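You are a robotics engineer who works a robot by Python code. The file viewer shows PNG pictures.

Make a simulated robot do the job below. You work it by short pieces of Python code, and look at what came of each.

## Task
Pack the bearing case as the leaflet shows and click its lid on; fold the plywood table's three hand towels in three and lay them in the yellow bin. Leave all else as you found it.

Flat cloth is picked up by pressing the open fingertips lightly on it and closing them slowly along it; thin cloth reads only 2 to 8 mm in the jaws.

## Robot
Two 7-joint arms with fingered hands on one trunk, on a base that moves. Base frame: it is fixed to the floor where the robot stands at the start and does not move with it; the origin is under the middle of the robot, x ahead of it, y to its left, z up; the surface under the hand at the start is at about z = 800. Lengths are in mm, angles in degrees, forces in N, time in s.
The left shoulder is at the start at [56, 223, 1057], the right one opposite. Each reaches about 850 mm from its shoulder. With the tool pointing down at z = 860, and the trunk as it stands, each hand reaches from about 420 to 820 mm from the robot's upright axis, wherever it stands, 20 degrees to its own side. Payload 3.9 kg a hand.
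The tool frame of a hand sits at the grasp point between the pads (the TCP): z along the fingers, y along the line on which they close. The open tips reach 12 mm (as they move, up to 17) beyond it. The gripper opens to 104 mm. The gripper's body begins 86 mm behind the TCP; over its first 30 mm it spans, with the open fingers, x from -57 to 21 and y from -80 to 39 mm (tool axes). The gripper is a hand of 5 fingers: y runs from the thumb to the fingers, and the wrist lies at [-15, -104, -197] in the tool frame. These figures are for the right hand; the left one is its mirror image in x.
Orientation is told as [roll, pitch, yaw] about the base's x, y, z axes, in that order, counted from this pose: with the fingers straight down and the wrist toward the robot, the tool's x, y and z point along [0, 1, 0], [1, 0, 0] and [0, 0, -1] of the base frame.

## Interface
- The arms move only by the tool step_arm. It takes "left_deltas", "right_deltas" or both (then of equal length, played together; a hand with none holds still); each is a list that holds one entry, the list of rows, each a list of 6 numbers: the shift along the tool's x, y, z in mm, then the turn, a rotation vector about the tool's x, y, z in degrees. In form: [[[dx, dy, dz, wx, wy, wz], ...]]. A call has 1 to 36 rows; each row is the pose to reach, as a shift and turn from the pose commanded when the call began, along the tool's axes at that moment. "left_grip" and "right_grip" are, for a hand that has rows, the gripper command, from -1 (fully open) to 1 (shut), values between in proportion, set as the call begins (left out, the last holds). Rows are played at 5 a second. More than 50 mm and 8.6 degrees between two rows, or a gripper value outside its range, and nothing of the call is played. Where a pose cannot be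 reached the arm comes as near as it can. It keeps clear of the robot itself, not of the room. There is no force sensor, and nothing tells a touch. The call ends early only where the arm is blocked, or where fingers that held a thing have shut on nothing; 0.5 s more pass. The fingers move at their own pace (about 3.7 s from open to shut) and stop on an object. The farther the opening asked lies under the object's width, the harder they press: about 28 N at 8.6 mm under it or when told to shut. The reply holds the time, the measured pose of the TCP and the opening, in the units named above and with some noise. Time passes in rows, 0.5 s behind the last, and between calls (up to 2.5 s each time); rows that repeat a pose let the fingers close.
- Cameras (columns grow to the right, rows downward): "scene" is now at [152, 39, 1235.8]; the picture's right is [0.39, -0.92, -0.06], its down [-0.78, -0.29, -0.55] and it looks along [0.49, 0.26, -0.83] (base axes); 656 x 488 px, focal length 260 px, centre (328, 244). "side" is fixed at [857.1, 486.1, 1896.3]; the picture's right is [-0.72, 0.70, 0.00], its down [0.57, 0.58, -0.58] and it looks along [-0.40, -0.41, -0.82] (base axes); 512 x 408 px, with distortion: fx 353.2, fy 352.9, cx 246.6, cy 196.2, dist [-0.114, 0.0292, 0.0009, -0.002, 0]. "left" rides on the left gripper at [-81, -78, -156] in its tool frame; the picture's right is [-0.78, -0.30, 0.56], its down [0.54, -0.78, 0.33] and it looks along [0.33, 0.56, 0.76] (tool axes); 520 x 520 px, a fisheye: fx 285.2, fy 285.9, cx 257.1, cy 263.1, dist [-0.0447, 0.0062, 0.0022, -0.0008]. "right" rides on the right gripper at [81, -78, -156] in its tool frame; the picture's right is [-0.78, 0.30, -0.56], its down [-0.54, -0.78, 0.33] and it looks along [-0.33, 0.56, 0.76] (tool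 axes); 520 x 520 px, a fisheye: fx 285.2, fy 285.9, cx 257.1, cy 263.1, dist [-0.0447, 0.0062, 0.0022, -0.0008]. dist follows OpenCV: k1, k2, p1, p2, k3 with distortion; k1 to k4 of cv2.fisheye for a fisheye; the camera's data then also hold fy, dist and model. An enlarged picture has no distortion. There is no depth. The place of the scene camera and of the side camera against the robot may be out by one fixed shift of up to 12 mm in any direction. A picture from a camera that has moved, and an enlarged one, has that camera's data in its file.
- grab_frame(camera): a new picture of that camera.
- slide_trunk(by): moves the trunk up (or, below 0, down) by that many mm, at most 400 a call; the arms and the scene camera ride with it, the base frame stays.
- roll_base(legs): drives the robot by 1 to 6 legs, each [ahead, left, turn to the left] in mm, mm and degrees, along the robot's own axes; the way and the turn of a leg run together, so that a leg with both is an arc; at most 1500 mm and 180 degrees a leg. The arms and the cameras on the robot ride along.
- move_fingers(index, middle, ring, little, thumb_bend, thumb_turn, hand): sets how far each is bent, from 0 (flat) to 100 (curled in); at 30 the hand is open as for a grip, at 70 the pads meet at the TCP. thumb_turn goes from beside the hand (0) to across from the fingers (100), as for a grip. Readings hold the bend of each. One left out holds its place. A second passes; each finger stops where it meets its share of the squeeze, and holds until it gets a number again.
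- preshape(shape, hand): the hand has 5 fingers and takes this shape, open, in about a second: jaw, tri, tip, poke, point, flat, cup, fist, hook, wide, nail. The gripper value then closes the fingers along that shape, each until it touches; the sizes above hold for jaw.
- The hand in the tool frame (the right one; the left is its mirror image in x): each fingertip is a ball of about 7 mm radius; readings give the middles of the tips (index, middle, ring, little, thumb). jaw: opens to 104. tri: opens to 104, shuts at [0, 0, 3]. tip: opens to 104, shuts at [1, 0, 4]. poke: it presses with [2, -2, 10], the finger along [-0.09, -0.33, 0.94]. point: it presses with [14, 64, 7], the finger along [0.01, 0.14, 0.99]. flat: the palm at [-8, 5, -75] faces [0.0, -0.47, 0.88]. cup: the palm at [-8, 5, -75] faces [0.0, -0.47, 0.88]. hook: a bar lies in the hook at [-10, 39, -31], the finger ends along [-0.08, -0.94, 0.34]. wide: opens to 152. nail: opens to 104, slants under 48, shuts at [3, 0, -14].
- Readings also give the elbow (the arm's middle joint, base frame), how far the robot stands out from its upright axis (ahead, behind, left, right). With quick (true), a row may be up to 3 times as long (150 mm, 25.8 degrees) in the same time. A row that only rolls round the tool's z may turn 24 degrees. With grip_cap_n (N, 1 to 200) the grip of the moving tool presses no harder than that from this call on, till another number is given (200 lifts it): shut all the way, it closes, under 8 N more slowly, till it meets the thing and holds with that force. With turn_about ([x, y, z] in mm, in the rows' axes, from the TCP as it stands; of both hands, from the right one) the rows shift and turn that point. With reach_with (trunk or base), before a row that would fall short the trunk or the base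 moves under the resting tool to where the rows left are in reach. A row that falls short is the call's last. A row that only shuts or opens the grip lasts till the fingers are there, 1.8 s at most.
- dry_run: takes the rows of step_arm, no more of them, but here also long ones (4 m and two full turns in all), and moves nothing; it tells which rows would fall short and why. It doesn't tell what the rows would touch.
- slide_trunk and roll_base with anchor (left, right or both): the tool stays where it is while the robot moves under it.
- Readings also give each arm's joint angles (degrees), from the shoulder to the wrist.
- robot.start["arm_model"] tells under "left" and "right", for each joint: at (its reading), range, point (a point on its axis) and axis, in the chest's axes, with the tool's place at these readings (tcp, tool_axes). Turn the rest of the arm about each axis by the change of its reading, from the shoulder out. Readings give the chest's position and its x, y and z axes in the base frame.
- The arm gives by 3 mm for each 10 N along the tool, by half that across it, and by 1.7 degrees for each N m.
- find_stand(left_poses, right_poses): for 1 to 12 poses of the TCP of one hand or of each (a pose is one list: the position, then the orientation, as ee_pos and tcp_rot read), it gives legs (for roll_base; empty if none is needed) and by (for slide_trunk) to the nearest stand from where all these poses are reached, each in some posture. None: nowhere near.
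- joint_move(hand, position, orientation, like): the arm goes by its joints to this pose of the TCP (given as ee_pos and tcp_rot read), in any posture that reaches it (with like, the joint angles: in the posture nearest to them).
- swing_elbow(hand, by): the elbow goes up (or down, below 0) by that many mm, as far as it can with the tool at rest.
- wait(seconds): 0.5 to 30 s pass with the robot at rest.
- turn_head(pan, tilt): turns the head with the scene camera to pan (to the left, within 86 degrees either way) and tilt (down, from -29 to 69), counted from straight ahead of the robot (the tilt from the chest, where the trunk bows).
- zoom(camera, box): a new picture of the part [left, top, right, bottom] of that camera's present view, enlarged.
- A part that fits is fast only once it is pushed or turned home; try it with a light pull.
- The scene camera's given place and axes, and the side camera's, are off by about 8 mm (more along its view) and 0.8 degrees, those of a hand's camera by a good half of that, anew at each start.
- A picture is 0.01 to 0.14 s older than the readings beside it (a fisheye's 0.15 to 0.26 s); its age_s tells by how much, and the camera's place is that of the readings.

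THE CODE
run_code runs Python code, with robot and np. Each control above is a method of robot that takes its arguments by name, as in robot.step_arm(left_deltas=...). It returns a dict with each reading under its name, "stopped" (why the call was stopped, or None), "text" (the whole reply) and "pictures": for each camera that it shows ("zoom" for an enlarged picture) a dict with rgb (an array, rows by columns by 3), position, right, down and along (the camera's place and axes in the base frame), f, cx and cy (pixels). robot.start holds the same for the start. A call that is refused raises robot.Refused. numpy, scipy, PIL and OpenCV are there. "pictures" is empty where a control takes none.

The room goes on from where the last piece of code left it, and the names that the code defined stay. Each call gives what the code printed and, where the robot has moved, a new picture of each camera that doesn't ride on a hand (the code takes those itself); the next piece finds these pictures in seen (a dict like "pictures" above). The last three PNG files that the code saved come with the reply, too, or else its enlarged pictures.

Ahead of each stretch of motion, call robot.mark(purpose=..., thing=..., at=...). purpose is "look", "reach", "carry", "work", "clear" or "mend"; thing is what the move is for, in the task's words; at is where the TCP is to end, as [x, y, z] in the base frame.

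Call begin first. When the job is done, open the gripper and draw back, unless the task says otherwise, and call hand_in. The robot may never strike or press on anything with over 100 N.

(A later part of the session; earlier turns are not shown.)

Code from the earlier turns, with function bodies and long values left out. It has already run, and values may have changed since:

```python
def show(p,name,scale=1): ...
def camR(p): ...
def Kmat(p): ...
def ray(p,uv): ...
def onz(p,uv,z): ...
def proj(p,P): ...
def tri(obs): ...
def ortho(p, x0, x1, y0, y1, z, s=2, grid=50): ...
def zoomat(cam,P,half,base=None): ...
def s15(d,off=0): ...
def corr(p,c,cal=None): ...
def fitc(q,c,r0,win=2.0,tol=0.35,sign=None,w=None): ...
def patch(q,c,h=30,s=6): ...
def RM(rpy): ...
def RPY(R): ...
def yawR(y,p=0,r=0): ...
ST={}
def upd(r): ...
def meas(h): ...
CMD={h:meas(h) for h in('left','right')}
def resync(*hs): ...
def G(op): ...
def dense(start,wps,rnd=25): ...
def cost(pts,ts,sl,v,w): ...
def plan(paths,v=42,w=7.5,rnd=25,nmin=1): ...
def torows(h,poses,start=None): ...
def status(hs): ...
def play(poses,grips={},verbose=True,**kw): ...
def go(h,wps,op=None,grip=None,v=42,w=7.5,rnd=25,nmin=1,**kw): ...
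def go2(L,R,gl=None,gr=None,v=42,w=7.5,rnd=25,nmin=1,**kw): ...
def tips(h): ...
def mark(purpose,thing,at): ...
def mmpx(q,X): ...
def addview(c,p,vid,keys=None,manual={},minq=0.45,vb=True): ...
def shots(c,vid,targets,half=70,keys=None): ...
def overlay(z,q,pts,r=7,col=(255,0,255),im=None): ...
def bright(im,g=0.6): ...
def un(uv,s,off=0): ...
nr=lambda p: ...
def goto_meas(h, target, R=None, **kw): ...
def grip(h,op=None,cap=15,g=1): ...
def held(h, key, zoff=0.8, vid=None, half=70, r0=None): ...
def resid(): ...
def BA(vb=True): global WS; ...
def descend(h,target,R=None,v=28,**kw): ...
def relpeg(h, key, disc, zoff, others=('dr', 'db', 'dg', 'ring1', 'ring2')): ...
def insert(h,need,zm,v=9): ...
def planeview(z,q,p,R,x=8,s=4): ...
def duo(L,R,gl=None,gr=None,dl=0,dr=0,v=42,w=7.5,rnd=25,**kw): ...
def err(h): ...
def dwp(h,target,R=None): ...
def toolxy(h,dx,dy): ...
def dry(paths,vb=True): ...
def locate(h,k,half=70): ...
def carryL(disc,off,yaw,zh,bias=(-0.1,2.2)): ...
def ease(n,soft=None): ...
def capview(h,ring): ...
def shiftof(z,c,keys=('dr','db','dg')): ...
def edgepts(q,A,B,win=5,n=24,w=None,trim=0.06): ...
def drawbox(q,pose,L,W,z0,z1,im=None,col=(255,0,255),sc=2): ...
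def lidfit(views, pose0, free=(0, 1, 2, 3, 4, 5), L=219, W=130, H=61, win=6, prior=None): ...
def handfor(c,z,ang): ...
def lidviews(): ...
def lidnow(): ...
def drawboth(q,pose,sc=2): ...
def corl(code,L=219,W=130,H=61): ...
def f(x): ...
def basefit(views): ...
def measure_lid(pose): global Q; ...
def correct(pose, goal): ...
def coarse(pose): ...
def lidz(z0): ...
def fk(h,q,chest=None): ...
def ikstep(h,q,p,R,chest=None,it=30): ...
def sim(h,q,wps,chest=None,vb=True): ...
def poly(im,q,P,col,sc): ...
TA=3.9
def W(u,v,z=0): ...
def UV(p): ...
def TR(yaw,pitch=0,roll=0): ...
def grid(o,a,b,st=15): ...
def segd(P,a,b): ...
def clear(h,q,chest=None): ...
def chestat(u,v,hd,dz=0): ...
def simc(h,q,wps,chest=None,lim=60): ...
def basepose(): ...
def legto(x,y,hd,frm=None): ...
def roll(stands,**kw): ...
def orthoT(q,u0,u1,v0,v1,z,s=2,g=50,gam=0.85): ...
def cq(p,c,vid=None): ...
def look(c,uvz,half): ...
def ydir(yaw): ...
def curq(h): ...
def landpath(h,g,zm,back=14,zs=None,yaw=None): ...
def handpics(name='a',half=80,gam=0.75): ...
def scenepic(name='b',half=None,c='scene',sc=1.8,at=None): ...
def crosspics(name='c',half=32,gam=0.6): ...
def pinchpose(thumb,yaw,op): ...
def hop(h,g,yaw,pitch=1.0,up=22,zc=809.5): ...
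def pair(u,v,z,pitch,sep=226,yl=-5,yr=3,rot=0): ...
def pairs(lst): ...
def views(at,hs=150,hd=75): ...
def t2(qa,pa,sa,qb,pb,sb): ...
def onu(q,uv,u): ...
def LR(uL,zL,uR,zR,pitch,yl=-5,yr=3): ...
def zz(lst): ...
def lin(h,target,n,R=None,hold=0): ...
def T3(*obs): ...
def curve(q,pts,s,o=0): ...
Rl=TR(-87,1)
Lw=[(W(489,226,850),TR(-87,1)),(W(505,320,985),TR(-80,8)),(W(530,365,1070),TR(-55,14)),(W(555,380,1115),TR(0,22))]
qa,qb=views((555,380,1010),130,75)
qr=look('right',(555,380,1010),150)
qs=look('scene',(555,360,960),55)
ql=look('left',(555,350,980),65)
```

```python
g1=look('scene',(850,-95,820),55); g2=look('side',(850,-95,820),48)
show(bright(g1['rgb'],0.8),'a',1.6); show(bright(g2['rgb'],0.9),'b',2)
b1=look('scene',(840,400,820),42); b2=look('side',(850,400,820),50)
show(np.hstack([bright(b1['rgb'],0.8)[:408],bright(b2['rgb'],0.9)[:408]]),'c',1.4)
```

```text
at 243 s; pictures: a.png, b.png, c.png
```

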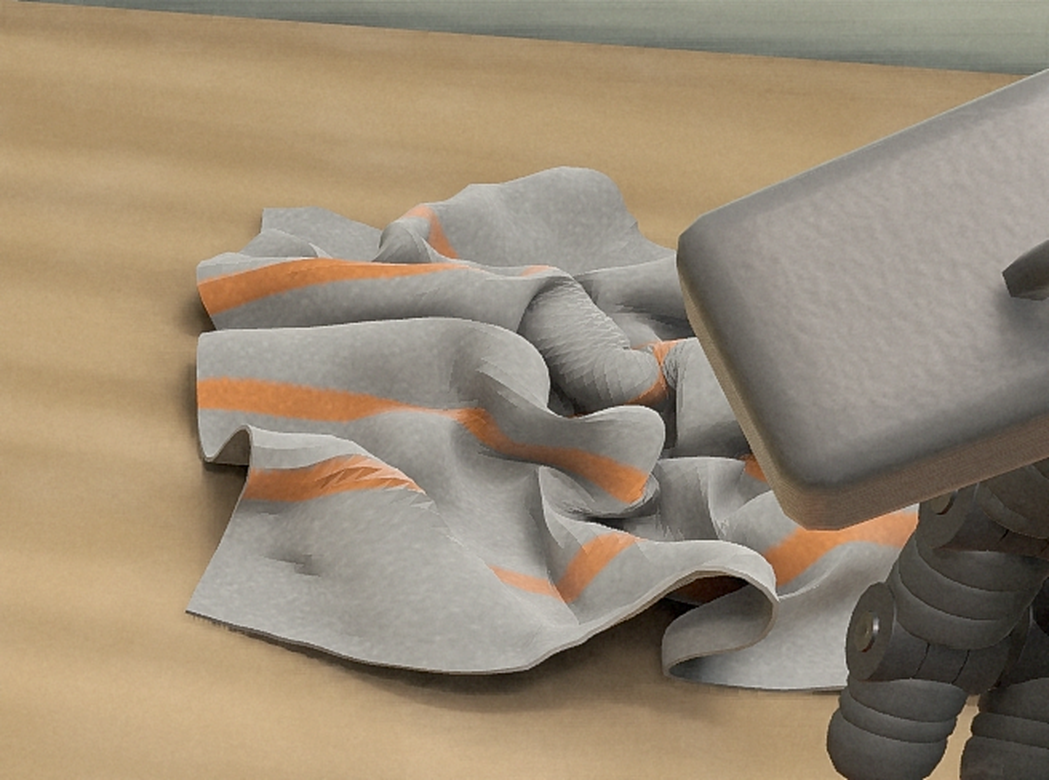

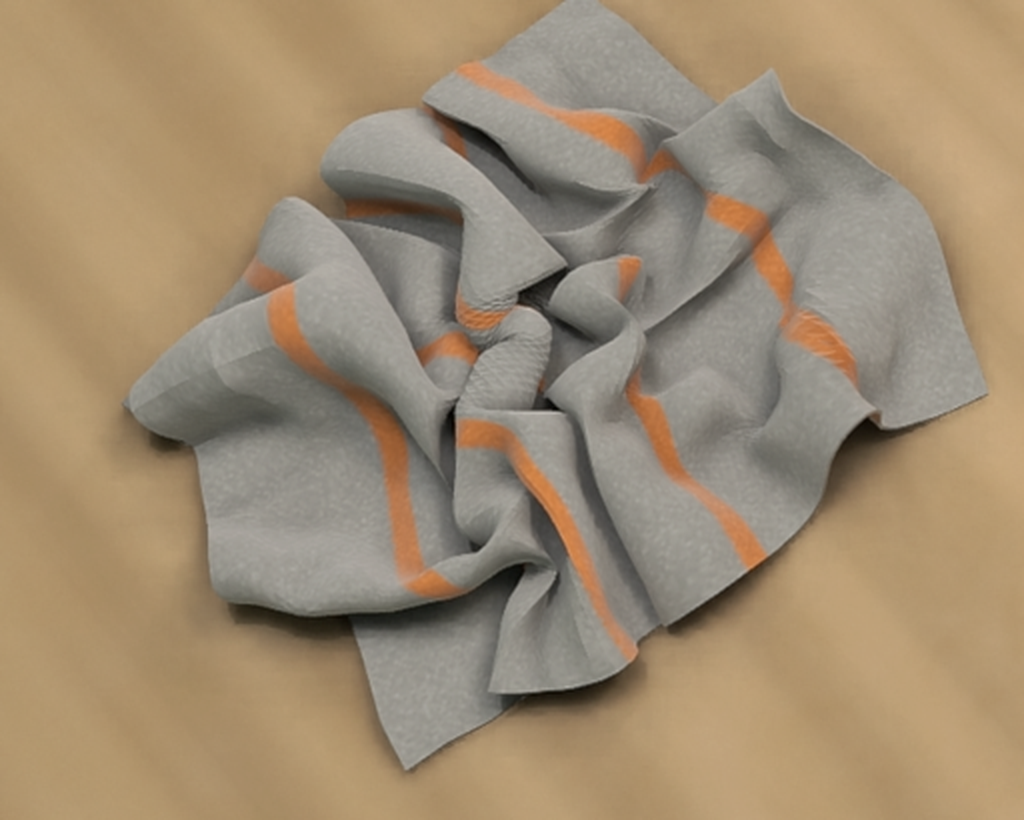

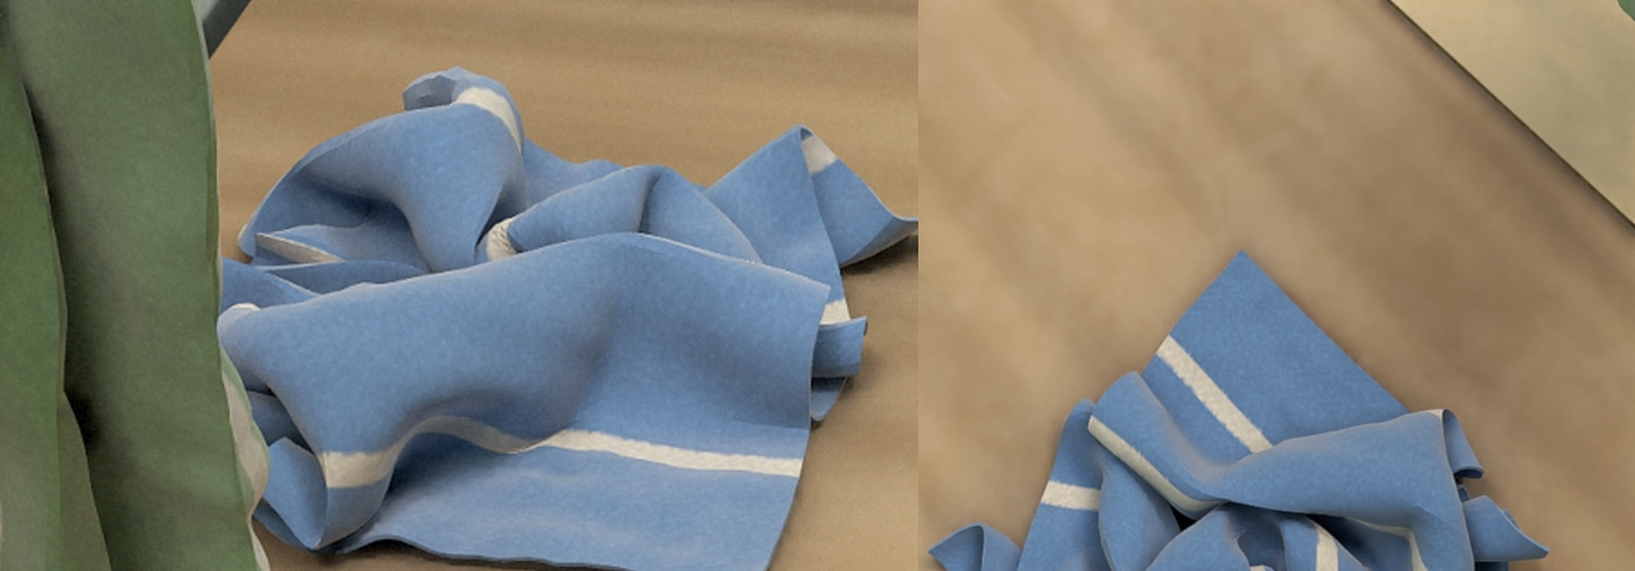

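```python
def rollcheck(s0,s1,qs=None,n=10,lim=80):
    for h in('left','right'):
        q=curq(h) if qs is None else qs[h]; worst={}
        for t in np.linspace(0,1,n+1):
            s=np.array(s0)*(1-t)+np.array(s1)*t
            for o,c in clear(h,q,chestat(*s)).items(): worst[o]=min(worst.get(o,(9999,'')),c)
        print(h,UV(fk(h,q,chestat(*s1))[0]).round(),{o:c for o,c in worst.items() if c[0]<lim})
def stand(): b=basepose(); p=UV([b[0],b[1],0]); return (p[0],p[1],b[2]-TA)
print(stand())
for S in [(70,110,55),(80,90,52),(60,90,58)]:
    print(S); rollcheck(stand(),S)
    simc('left',curq('left'),[(W(162,606,1105),TR(90,25)),(W(162,608,1030),TR(90,25)),(W(162,640,1000),TR(90,25)),(W(162,815,828),TR(90,12)),(W(162,815,812),TR(90,1))],chest=chestat(*S),lim=70)
```

```text
(np.float64(56.25667660626017), np.float64(156.23548360477736), np.float64(0.10000000000000009))
(70, 110, 55)
left [ 174.  645. 1118.] {'shelf': (31, 'elbow')}
right [475. 369. 977.] {'leaflet': (26, 'elbow'), 'case': (61, 'thumb')}
l [ 162.  606. 1105.] err 0/0 0 elb [-129.  553. 1237.] q [ 143   40  -98  126   71 -113  105] {}
l [ 162.  608. 1030.] err 0/0 0 elb [-117.  572. 1209.] q [ 136   40 -104  133   64 -112  115] {}
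l [ 162.  640. 1000.] err 0/0 0 elb [-127.  580. 1189.] q [ 132   43 -109  131   56 -107  114] {}
l [162. 815. 828.] err 0/0 0 elb [-131.  605. 1100.] q [ 112   47 -119   96   45  -70   99] {'bin': (26, 'palm'), 'bench2': (68, 'palm')}
l [162. 815. 812.] err 0/0 0 elb [-125.  606. 1096.] q [ 111   46 -117   88   59  -66   88] {'bin': (21, 'palm'), 'bench2': (66, 'palm')}
(80, 90, 52)
left [ 212.  618. 1118.] {'shelf': (38, 'elbow')}
right [497. 327. 977.] {'leaflet': (21, 'elbow'), 'case': (61, 'thumb')}
l [ 162.  606. 1105.] err 0/0 0 elb [-133.  544. 1224.] q [ 145   47 -101  127   69 -113  102] {}
l [ 162.  608. 1030.] err 0/0 0 elb [-124.  561. 1197.] q [ 137   48 -106  134   61 -111  112] {}
l [ 162.  640. 1000.] err 0/0 0 elb [-134.  568. 1176.] q [ 133   51 -111  132   53 -106  110] {}
l [162. 815. 828.] err 0/0 0 elb [-127.  590. 1098.] q [ 113   53 -120   95   44  -68   97] {'bin': (26, 'palm'), 'bench2': (68, 'palm')}
l [162. 815. 812.] err 0/0 0 elb [-119.  592. 1096.] q [ 112   51 -118   87   59  -64   86] {'bin': (21, 'palm'), 'bench2': (66, 'palm')}
(60, 90, 58)
left [ 136.  629. 1118.] {'shelf': (36, 'elbow')}
right [450. 369. 977.] {'leaflet': (25, 'elbow'), 'case': (61, 'thumb')}
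l [ 162.  606. 1105.] err 0/0 0 elb [-134.  539. 1218.] q [ 135   37  -93  120   64 -113  100] {}
l [ 162.  608. 1030.] err 0/0 0 elb [-128.  556. 1187.] q [ 128   38  -99  127   57 -112  109] {}
l [ 162.  640. 1000.] err 0/0 0 elb [-137.  562. 1167.] q [ 125   40 -103  125   51 -106  108] {}
l [162. 815. 828.] err 0/0 0 elb [-131.  582. 1079.] q [ 106   41 -110   87   45  -69   93] {'bin': (26, 'palm'), 'bench2': (68, 'palm')}
l [162. 815. 812.] err 0/0 0 elb [-121.  583. 1075.] q [ 104   39 -108   78   58  -67   82] {'bin': (21, 'palm'), 'bench2': (66, 'palm')}
at 243 s; pictures: none, as the robot has not moved
```

```python
def pre(S,uvz,yaw,pitch,s0=None):
    s0=stand() if s0 is None else s0; a=np.radians(s0[2]-S[2]); d=np.array(uvz[:2])-S[:2]
    p=np.array(s0[:2])+np.array([[np.cos(a),-np.sin(a)],[np.sin(a),np.cos(a)]])@d
    return (W(p[0],p[1],uvz[2]),TR(yaw+s0[2]-S[2],pitch))
S=np.array((58,135,56.))
Lw=[pre(S,(163,606,1108),90,26)]; Rw=[(W(505,10,1000),TR(-8,12))]
qs={'left':simc('left',curq('left'),Lw,lim=80),'right':simc('right',curq('right'),Rw,lim=80)}
rollcheck(stand(),S,qs)
simc('left',qs['left'],[(W(163,608,1030),TR(90,25)),(W(163,640,1000),TR(90,25)),(W(163,815,828),TR(90,12)),(W(163,815,812),TR(90,1))],chest=chestat(*S),lim=70)
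print('every row' in dry({'left':Lw,'right':Rw},vb=False))
```

```text
l [ 505.  333. 1108.] err 0/0 0 elb [ 309.  545. 1259.] q [ 146   34  -99  125   74 -113  110] {'shelf': (65, 'elbow')}
r [ 505.   10. 1000.] err 0/0 0 elb [ 341. -286. 1148.] q [ 121   45  -87  133 -115   98  -87] {'case': (63, 'thumb')}
left [ 162.  607. 1109.] {}
right [ 430.  427. 1001.] {'leaflet': (57, 'elbow')}
l [ 163.  608. 1030.] err 0/0 0 elb [-104.  584. 1232.] q [ 138   33 -105  132   69 -112  121] {}
l [ 163.  640. 1000.] err 0/0 0 elb [-113.  595. 1211.] q [ 135   36 -110  131   60 -108  120] {}
l [163. 815. 828.] err 0/0 0 elb [-130.  628. 1112.] q [ 114   43 -122   99   46  -72  104] {'bin': (27, 'palm'), 'bench2': (69, 'palm')}
l [163. 815. 812.] err 0/0 0 elb [-127.  629. 1107.] q [ 113   43 -119   91   60  -67   94] {'bin': (22, 'palm'), 'bench2': (67, 'palm')}
True
at 243 s; pictures: scene, side
```

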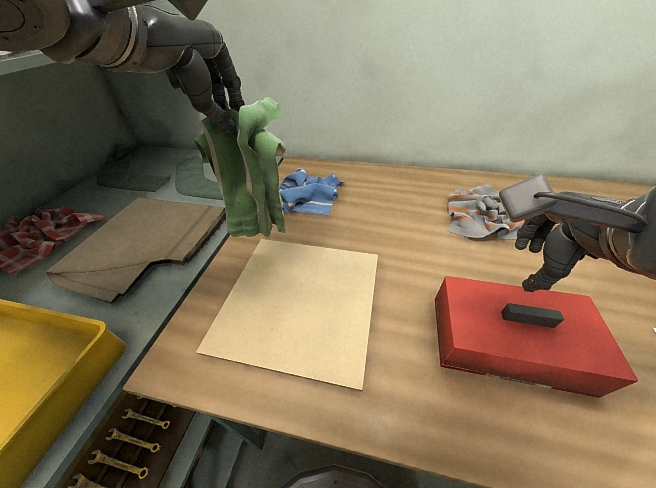

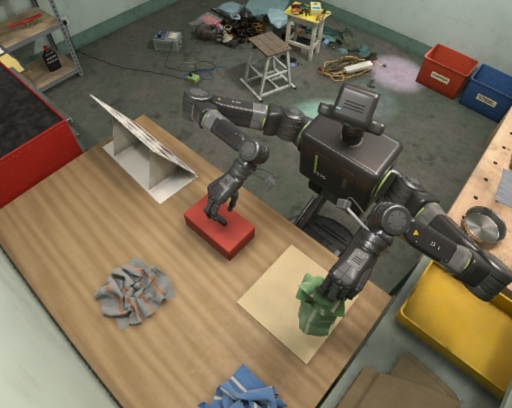

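```python
mark('carry','green hand towel',W(163,815,828))
r=duo(Lw,Rw,v=40,w=8)
r=roll([tuple(S)])
print(UV(meas('left')[0]).round(),stand())
qa,qb=views((190,690,900),150,95)
```

```text
left pos [ 479.8  364.7 1109.4] rot [ -0.1 -26.2  37.9] err [-1.5  -2.24  1.4 ] open 1.5 elbow [271.0, 563.0, 1261.0] t 244.6
right pos [ 502.6   42.7 1001.5] rot [  0.2 -12.1  -4. ] err [-0.55 -1.62  1.5 ] open 45.9 elbow [356.0, -265.0, 1148.0] t 244.6
legs [[-8.8, -20.4, 55.9]] -> [ 48.9 135.   58.9] uv [ 57.97 131.36   0.  ] stopped None
left pos [ 129.7  612.  1109. ] rot [  0.  -26.1  92.7] err [ 0.97 -2.51  1.4 ] open 1.5 elbow [-154.0, 554.0, 1260.0] t 247.7
right pos [ 406.4  445.2 1000.8] rot [  0.2 -12.   50.9] err [ 1.01 -1.38  1.5 ] open 45.9 elbow [573.0, 148.0, 1147.0] t 247.7
[ 171.  602. 1109.] (np.float64(57.968825474869604), np.float64(131.36142992927608), np.float64(55.0))
at 248 s; pictures: scene, side, a.png, b.png
```

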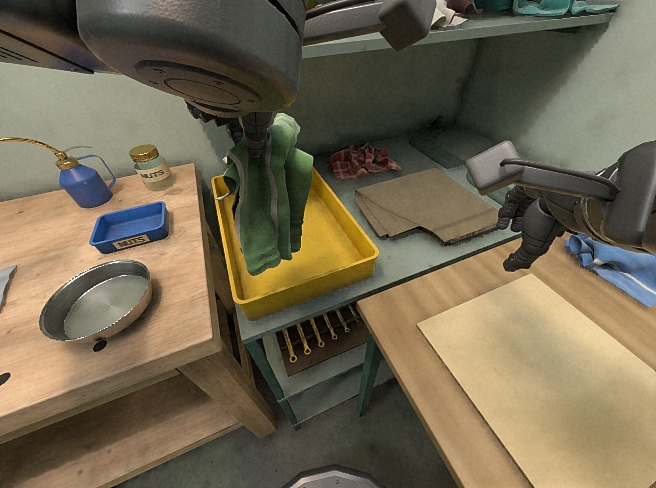

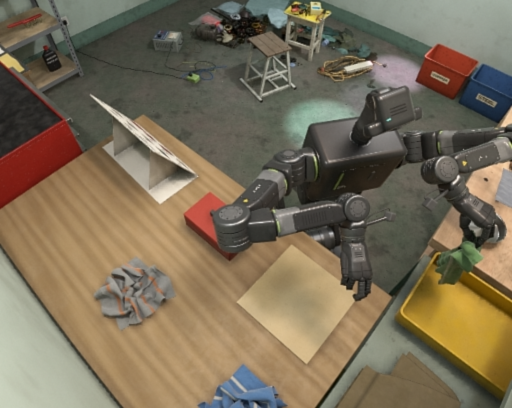

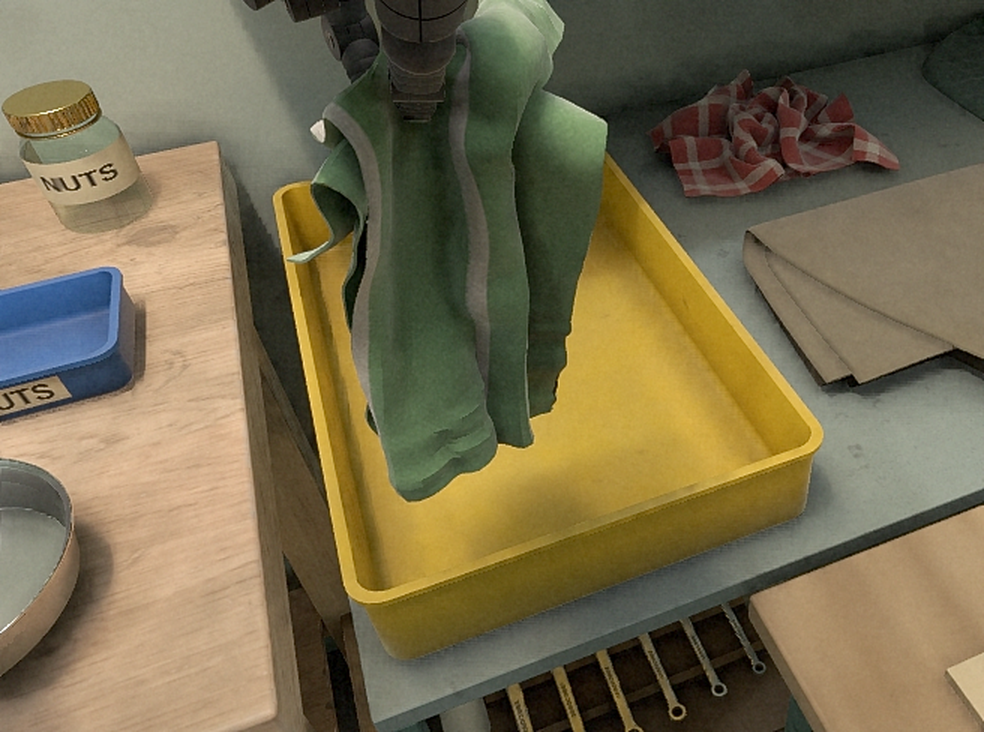

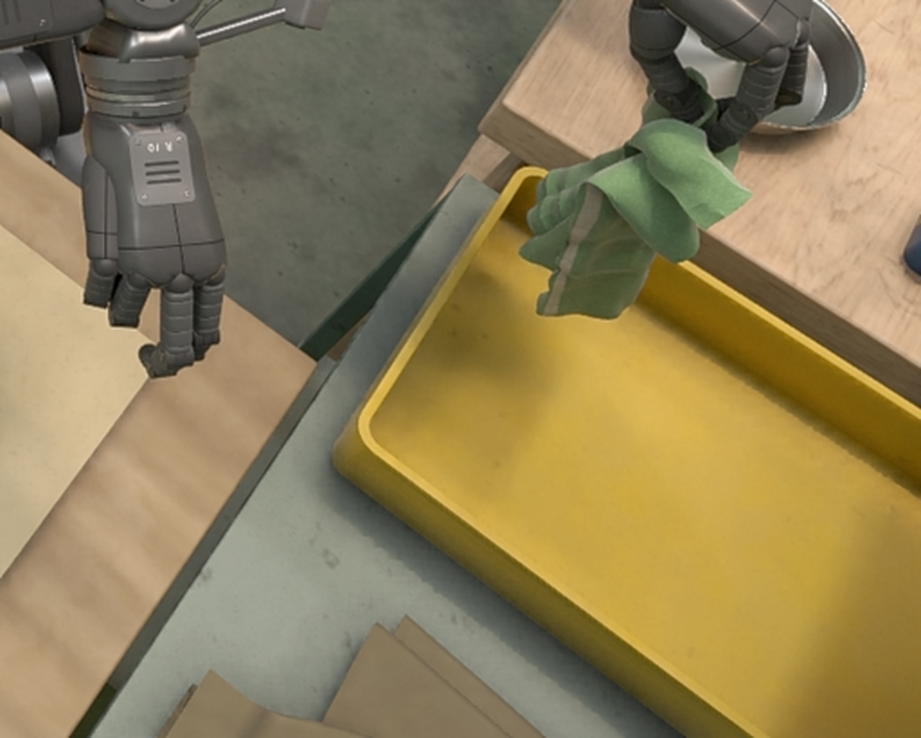

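```python
T3((qa,(361,596),1.5,0),(qb,(529,172),1.8,0))
T3((qa,(816,441),1.5,0),(qb,(363,427),1.8,0))
T3((qa,(805,508),1.5,0),(qb,(333,460),1.8,0))
T3((qa,(530,445),1.5,0),(qb,(521,252),1.8,0))
T3((qa,(551,410),1.5,0),(qb,(538,312),1.8,0))
show(np.hstack([orthoT(qa,50,380,530,1020,877,1.6,20),orthoT(qb,50,380,530,1020,877,1.6,20)]),'a',1)
show(np.hstack([orthoT(qa,50,380,530,1020,806,1.6,20),orthoT(qb,50,380,530,1020,806,1.6,20)]),'b',1)
ql=robot.grab_frame(camera='left')['pictures']['left']; show(bright(ql['rgb'],0.75),'c',1.6)
```

```text
[ 86.8 568.8 871.6] [0.9, 0.9]
[346.7 564.9 875.7] [2.2, 2.2]
[347.8 568.4 809.8] [2.7, 2.7]
[188.4 583.8 923.6] [0.6, 0.6]
[209.8 615.  909.2] [1.8, 1.8]
at 249 s; pictures: a.png, b.png, c.png
```

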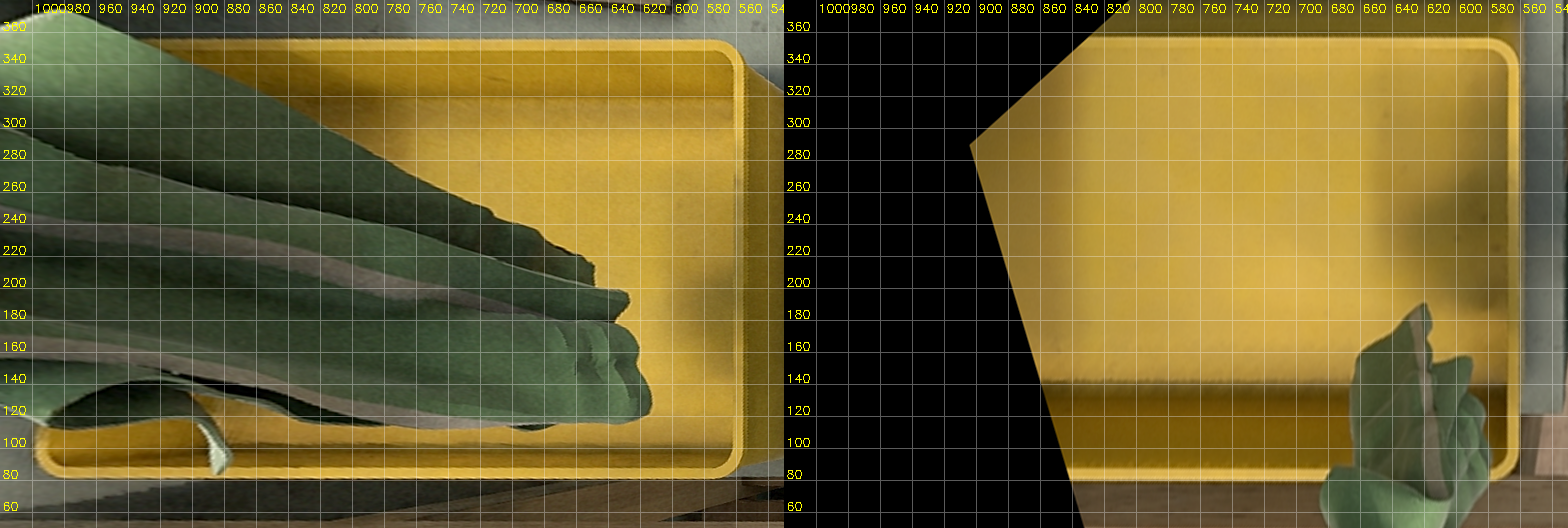

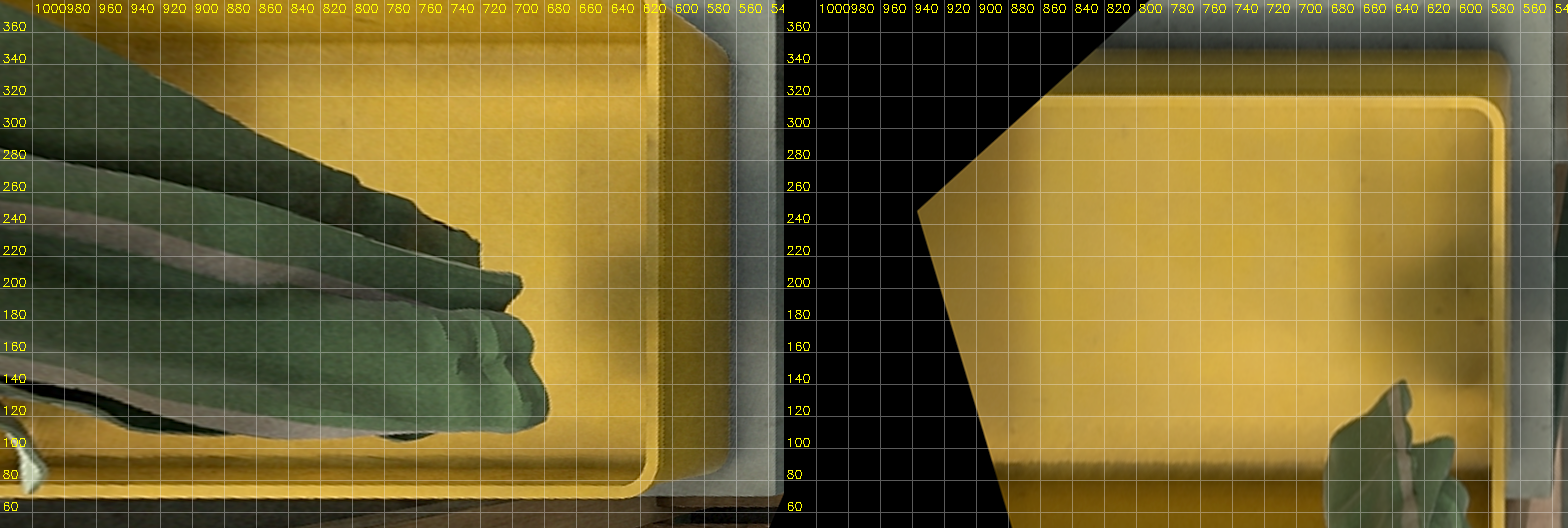

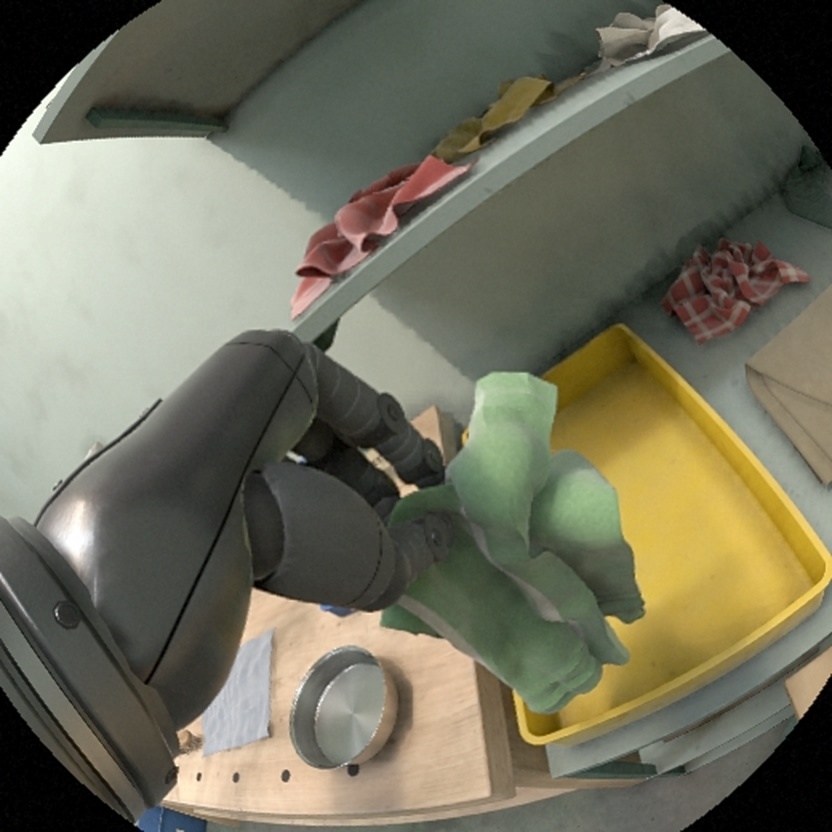

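```python
Lw=[(W(168,622,1085),TR(90,26)),(W(168,628,1032),TR(90,25)),(W(168,662,1000),TR(90,24)),(W(168,832,842),TR(90,10))]
simc('left',curq('left'),Lw,lim=70)
r=go('left',Lw,v=30,rnd=20)
qa,qb=views((190,740,830),85,75)
ql=look('left',(168,820,825),170); show(bright(ql['rgb'],0.75),'c',1.6)
```

```text
l [ 168.  622. 1085.] err 0/0 0 elb [-118.  574. 1245.] q [ 143   36 -102  126   70 -112  111] {}
l [ 168.  628. 1032.] err 0/0 0 elb [-110.  589. 1224.] q [ 138   36 -106  130   65 -110  117] {}
l [ 168.  662. 1000.] err 0/0 0 elb [-121.  600. 1202.] q [ 134   39 -111  128   58 -105  115] {}
l [168. 832. 842.] err 0/0 0 elb [-127.  628. 1113.] q [ 115   44 -119   94   50  -70   98] {'bin': (39, 'palm')}
left pos [112.5 840.1 844.4] rot [ -0.2 -10.2  93.8] err [ 1.48 -1.4   2.4 ] open 1.5 elbow [-171.0, 618.0, 1116.0] t 252.8
at 253 s; pictures: scene, side, a.png, b.png, c.png
```

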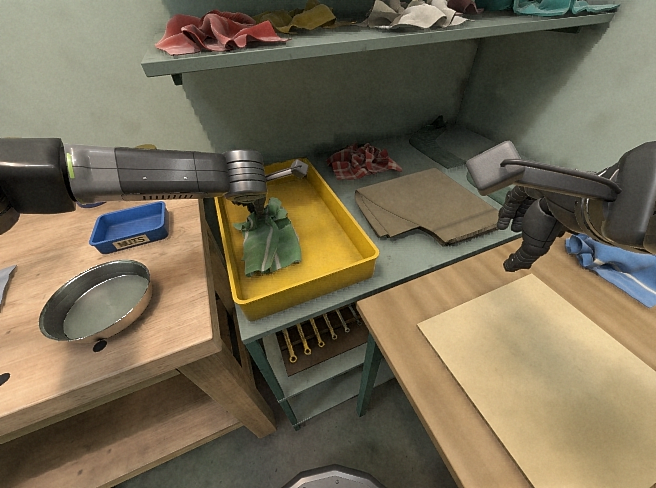

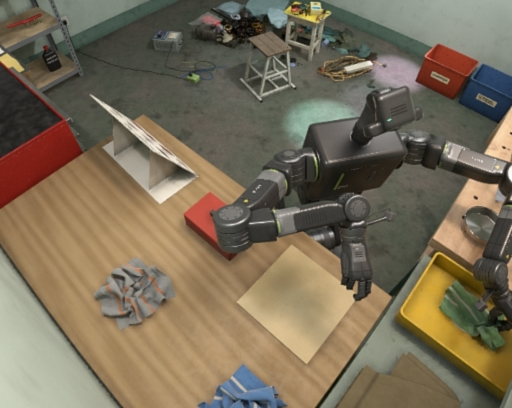

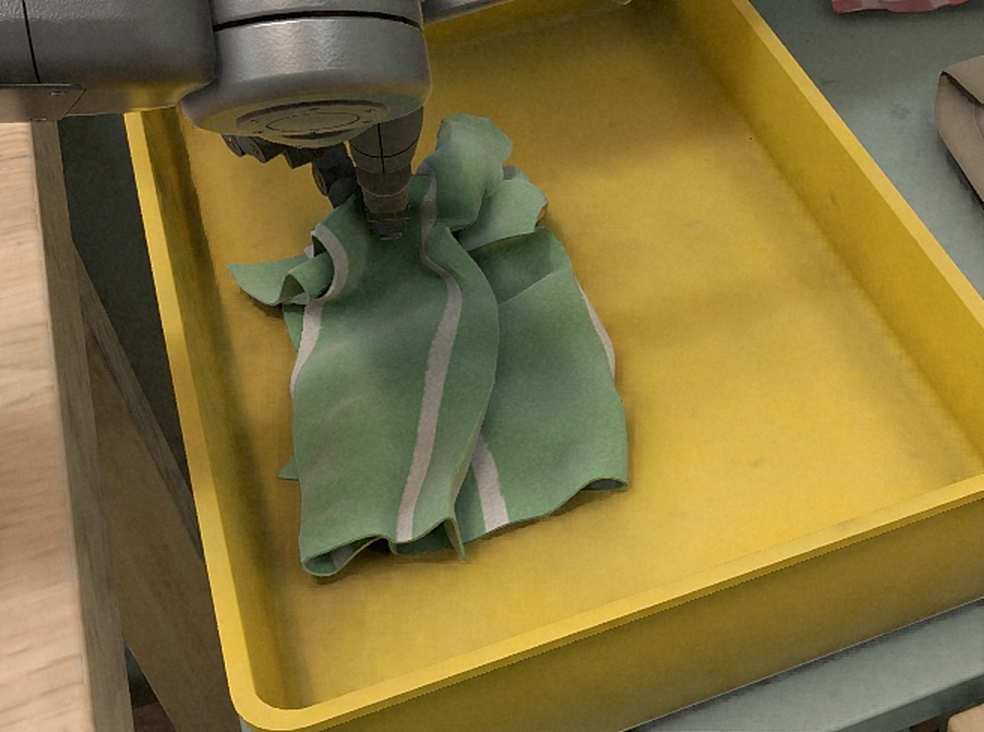

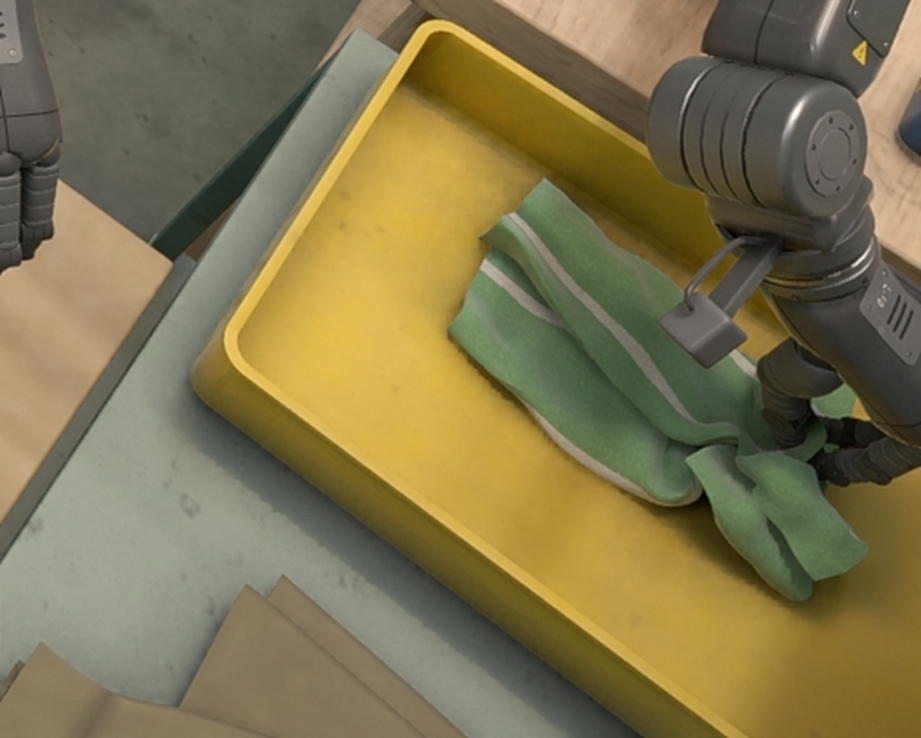

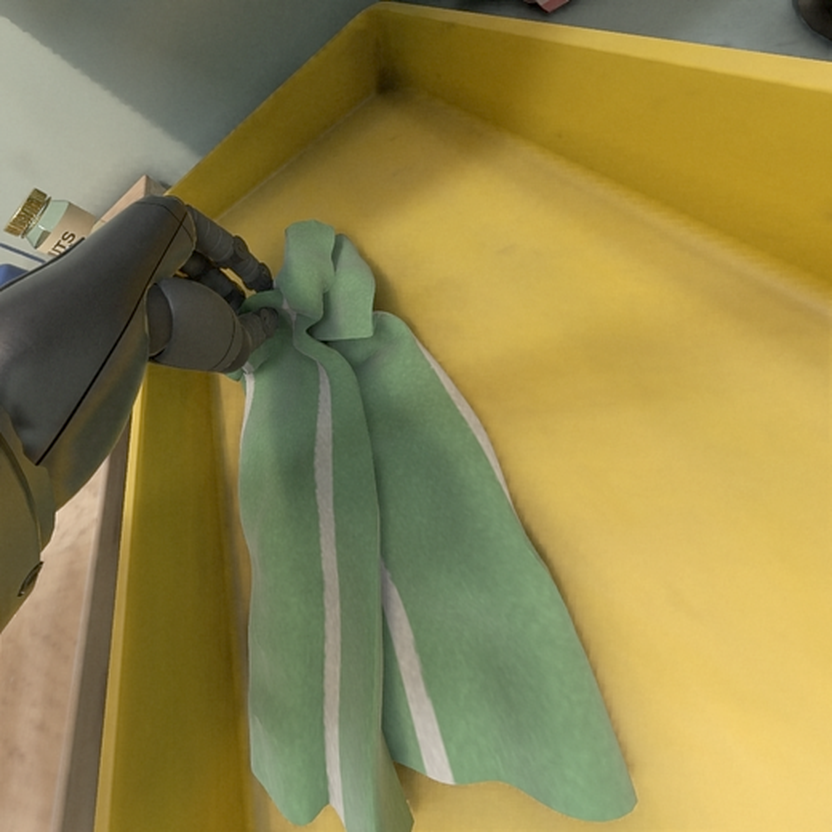

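```python
r=go('left',[(W(168,838,817),TR(90,1))],v=9,rnd=0)
print([UV(t).round(1) for t in tips('left')[[0,1,4]]])
qb=look('side',(180,800,830),50); show(bright(qb['rgb'],0.8),'b',1.8)
ql=look('left',(168,838,825),90); show(bright(ql['rgb'],0.7),'c',1.6)
```

```text
left pos [113.  846.1 821.9] rot [-0.1 -1.5 93.8] err [ 2.39 -1.39  4.9 ] open 1.5 elbow [-161.0, 621.0, 1110.0] t 254.1
[array([178.8, 842. , 817.8]), array([157. , 836.5, 820.1]), array([169.8, 827.7, 819.9])]
at 254 s; pictures: scene, side, b.png, c.png
```

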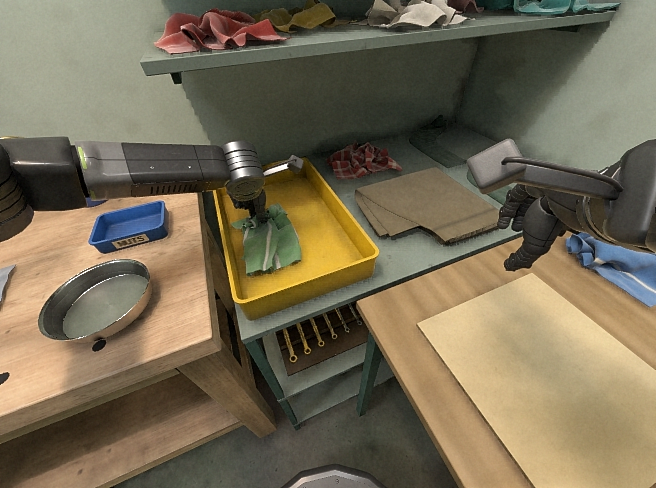

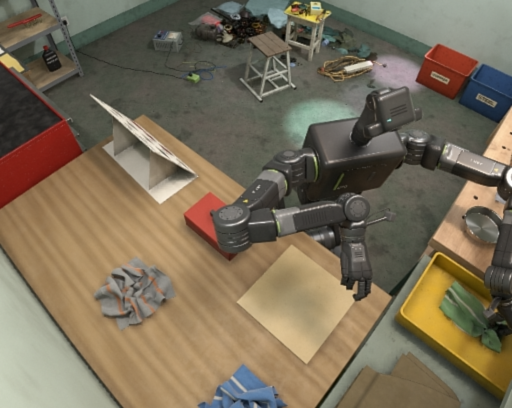

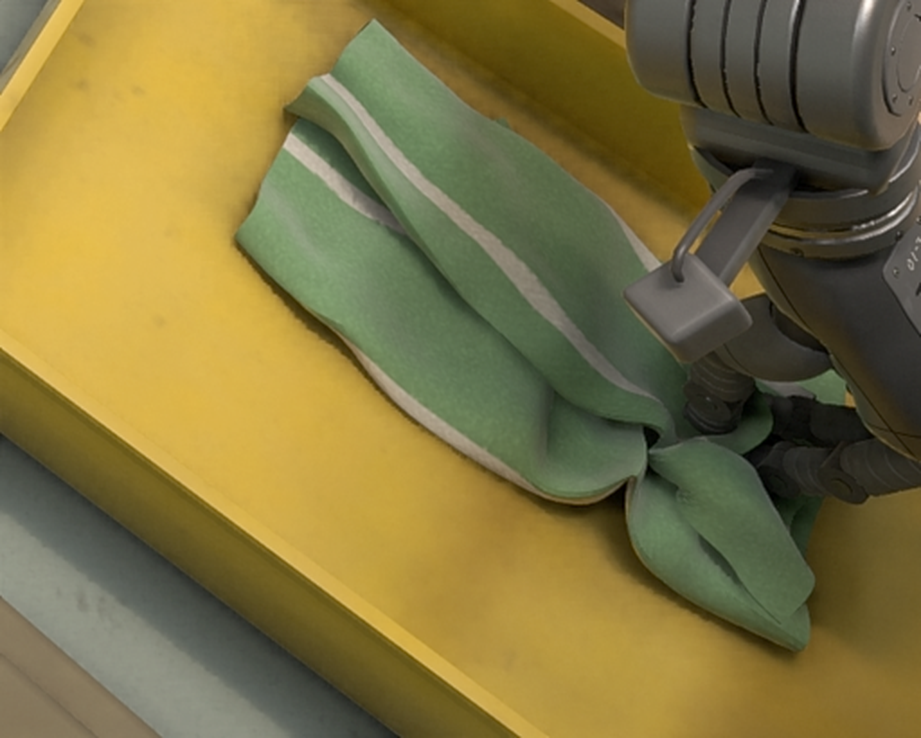

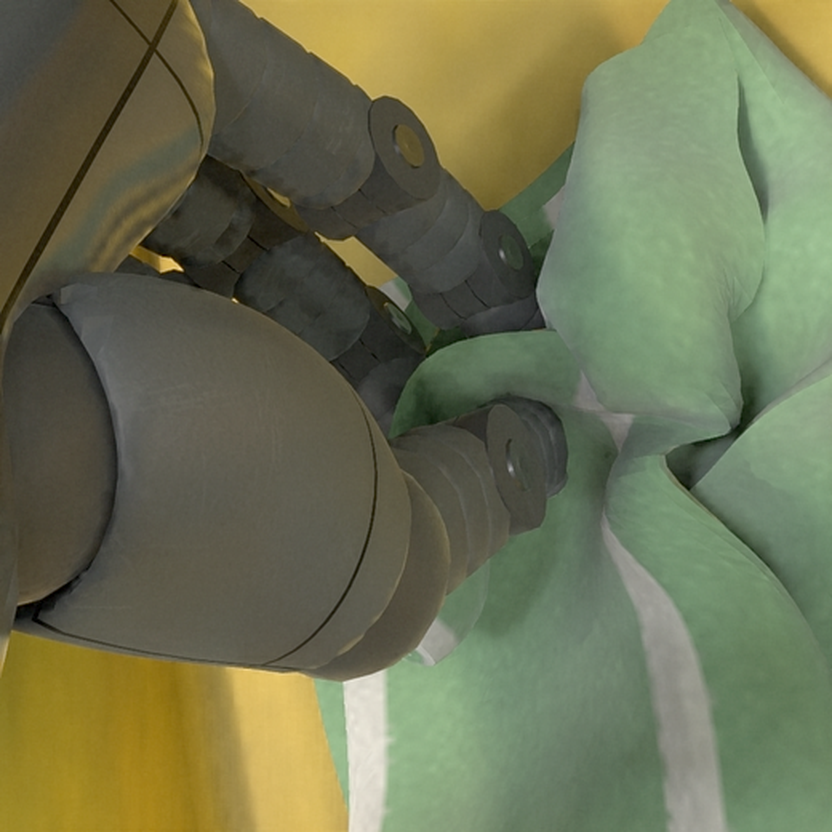

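```python
mark('work','green hand towel',W(168,856,814))
p=lin('left',W(168,838,814),1)+[(W(168,838+18*t,814),CMD['left'][1]) for t in np.r_[np.linspace(0,1,11),1,1]]
r=play({'left':p},{'left':G(58)},grip_cap_n=20)
print([UV(t).round(1) for t in tips('left')[[0,1,4]]])
qa,qb=views((180,790,830),70,55)
ql=look('left',(168,838,825),130); show(bright(ql['rgb'],0.7),'c',1.6)
```

```text
left pos [111.4 863.6 817.9] rot [-0.1 -1.1 93.8] err [ 2.01 -1.84  3.9 ] open 27.4 elbow [-156.0, 623.0, 1104.0] t 257.4
[array([179.5, 873.2, 814.3]), array([161.1, 875.2, 814.5]), array([169.4, 833.2, 815.3])]
at 257 s; pictures: scene, side, a.png, b.png, c.png
```

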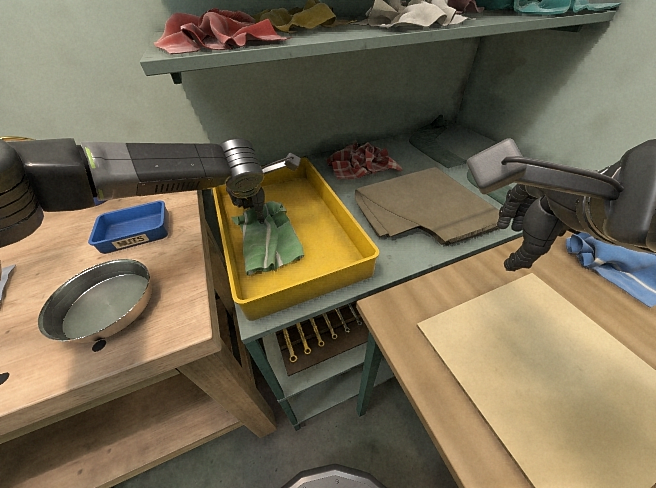

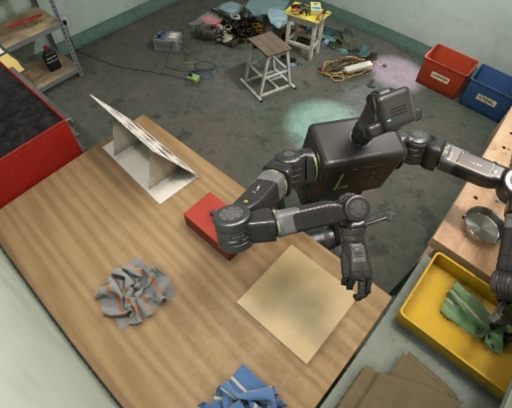

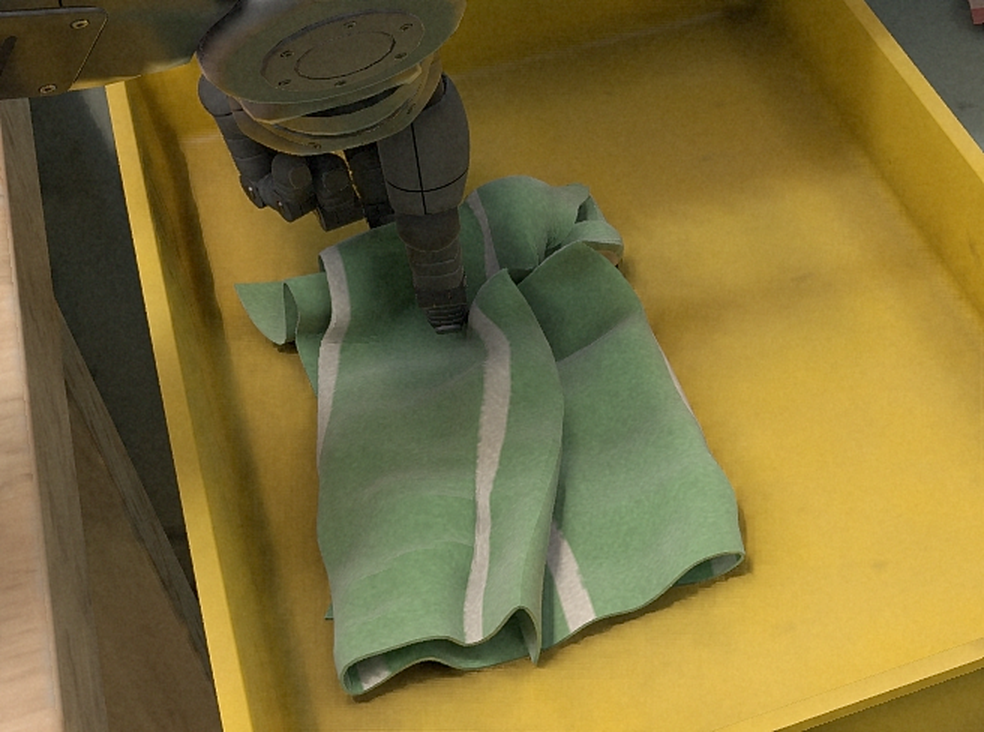

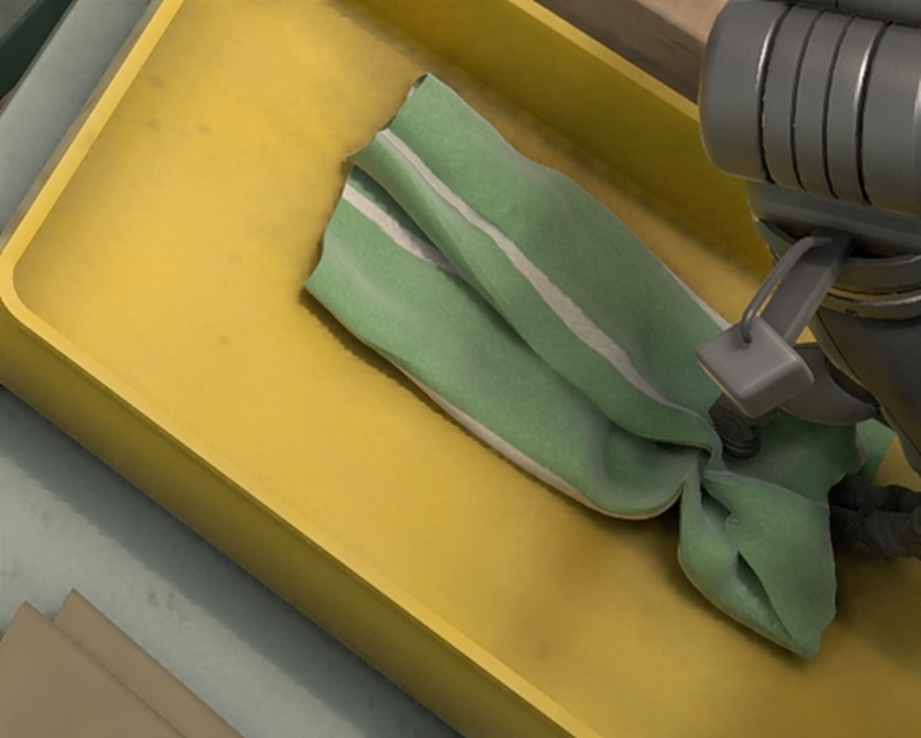

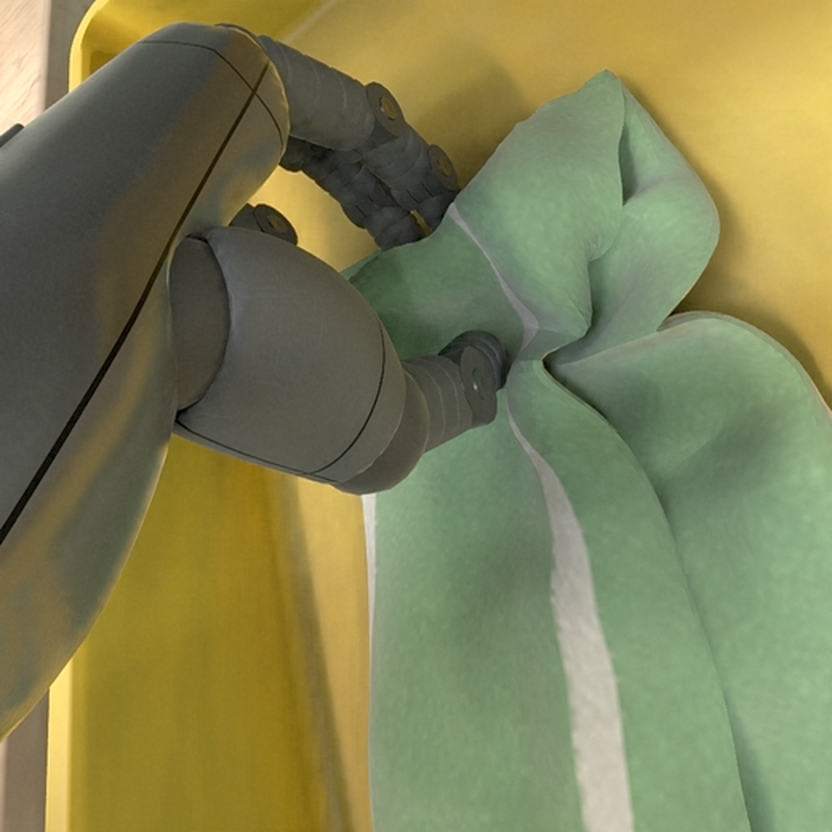

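```python
p=[(W(168,856+8*t,816),CMD['left'][1]) for t in np.r_[np.linspace(0,1,6),1]]
r=play({'left':p},{'left':G(60)},grip_cap_n=200)
print([UV(t).round(1) for t in tips('left')[[0,1,4]]]); print(r['text'][:300])
qa,qb=views((180,790,830),70,55)
ql=look('left',(168,838,825),130); show(bright(ql['rgb'],0.7),'c',1.6)
```

```text
left pos [110.4 871.5 818.6] rot [ 0.  -1.1 93.9] err [ 1.55 -1.93  2.6 ] open 60.7 elbow [-154.0, 622.9, 1103.0] t 259.2
[array([178. , 899.6, 816.1]), array([160.4, 899.8, 816. ]), array([169.8, 824.6, 815.1])]
time: 259.2
left_ee_pos: [110.4, 871.5, 818.6]
left_tcp_rot: [0.0, -1.1, 93.9]
left_opening: 60.7
left_shape: tri
left_bend: [47.0, 47.0, 95.0, 96.0, 47.0, 100.0]
left_fingertips: [[-8.6, 37.6, 3.2], [9.0, 37.8, 3.3], [24.1, -6.5, -56.7], [37.5, -9.2, -62.0], [-0.4, -37.4, 2.8]]
left_joint angles: [
at 259 s; pictures: scene, side, a.png, b.png, c.png
```

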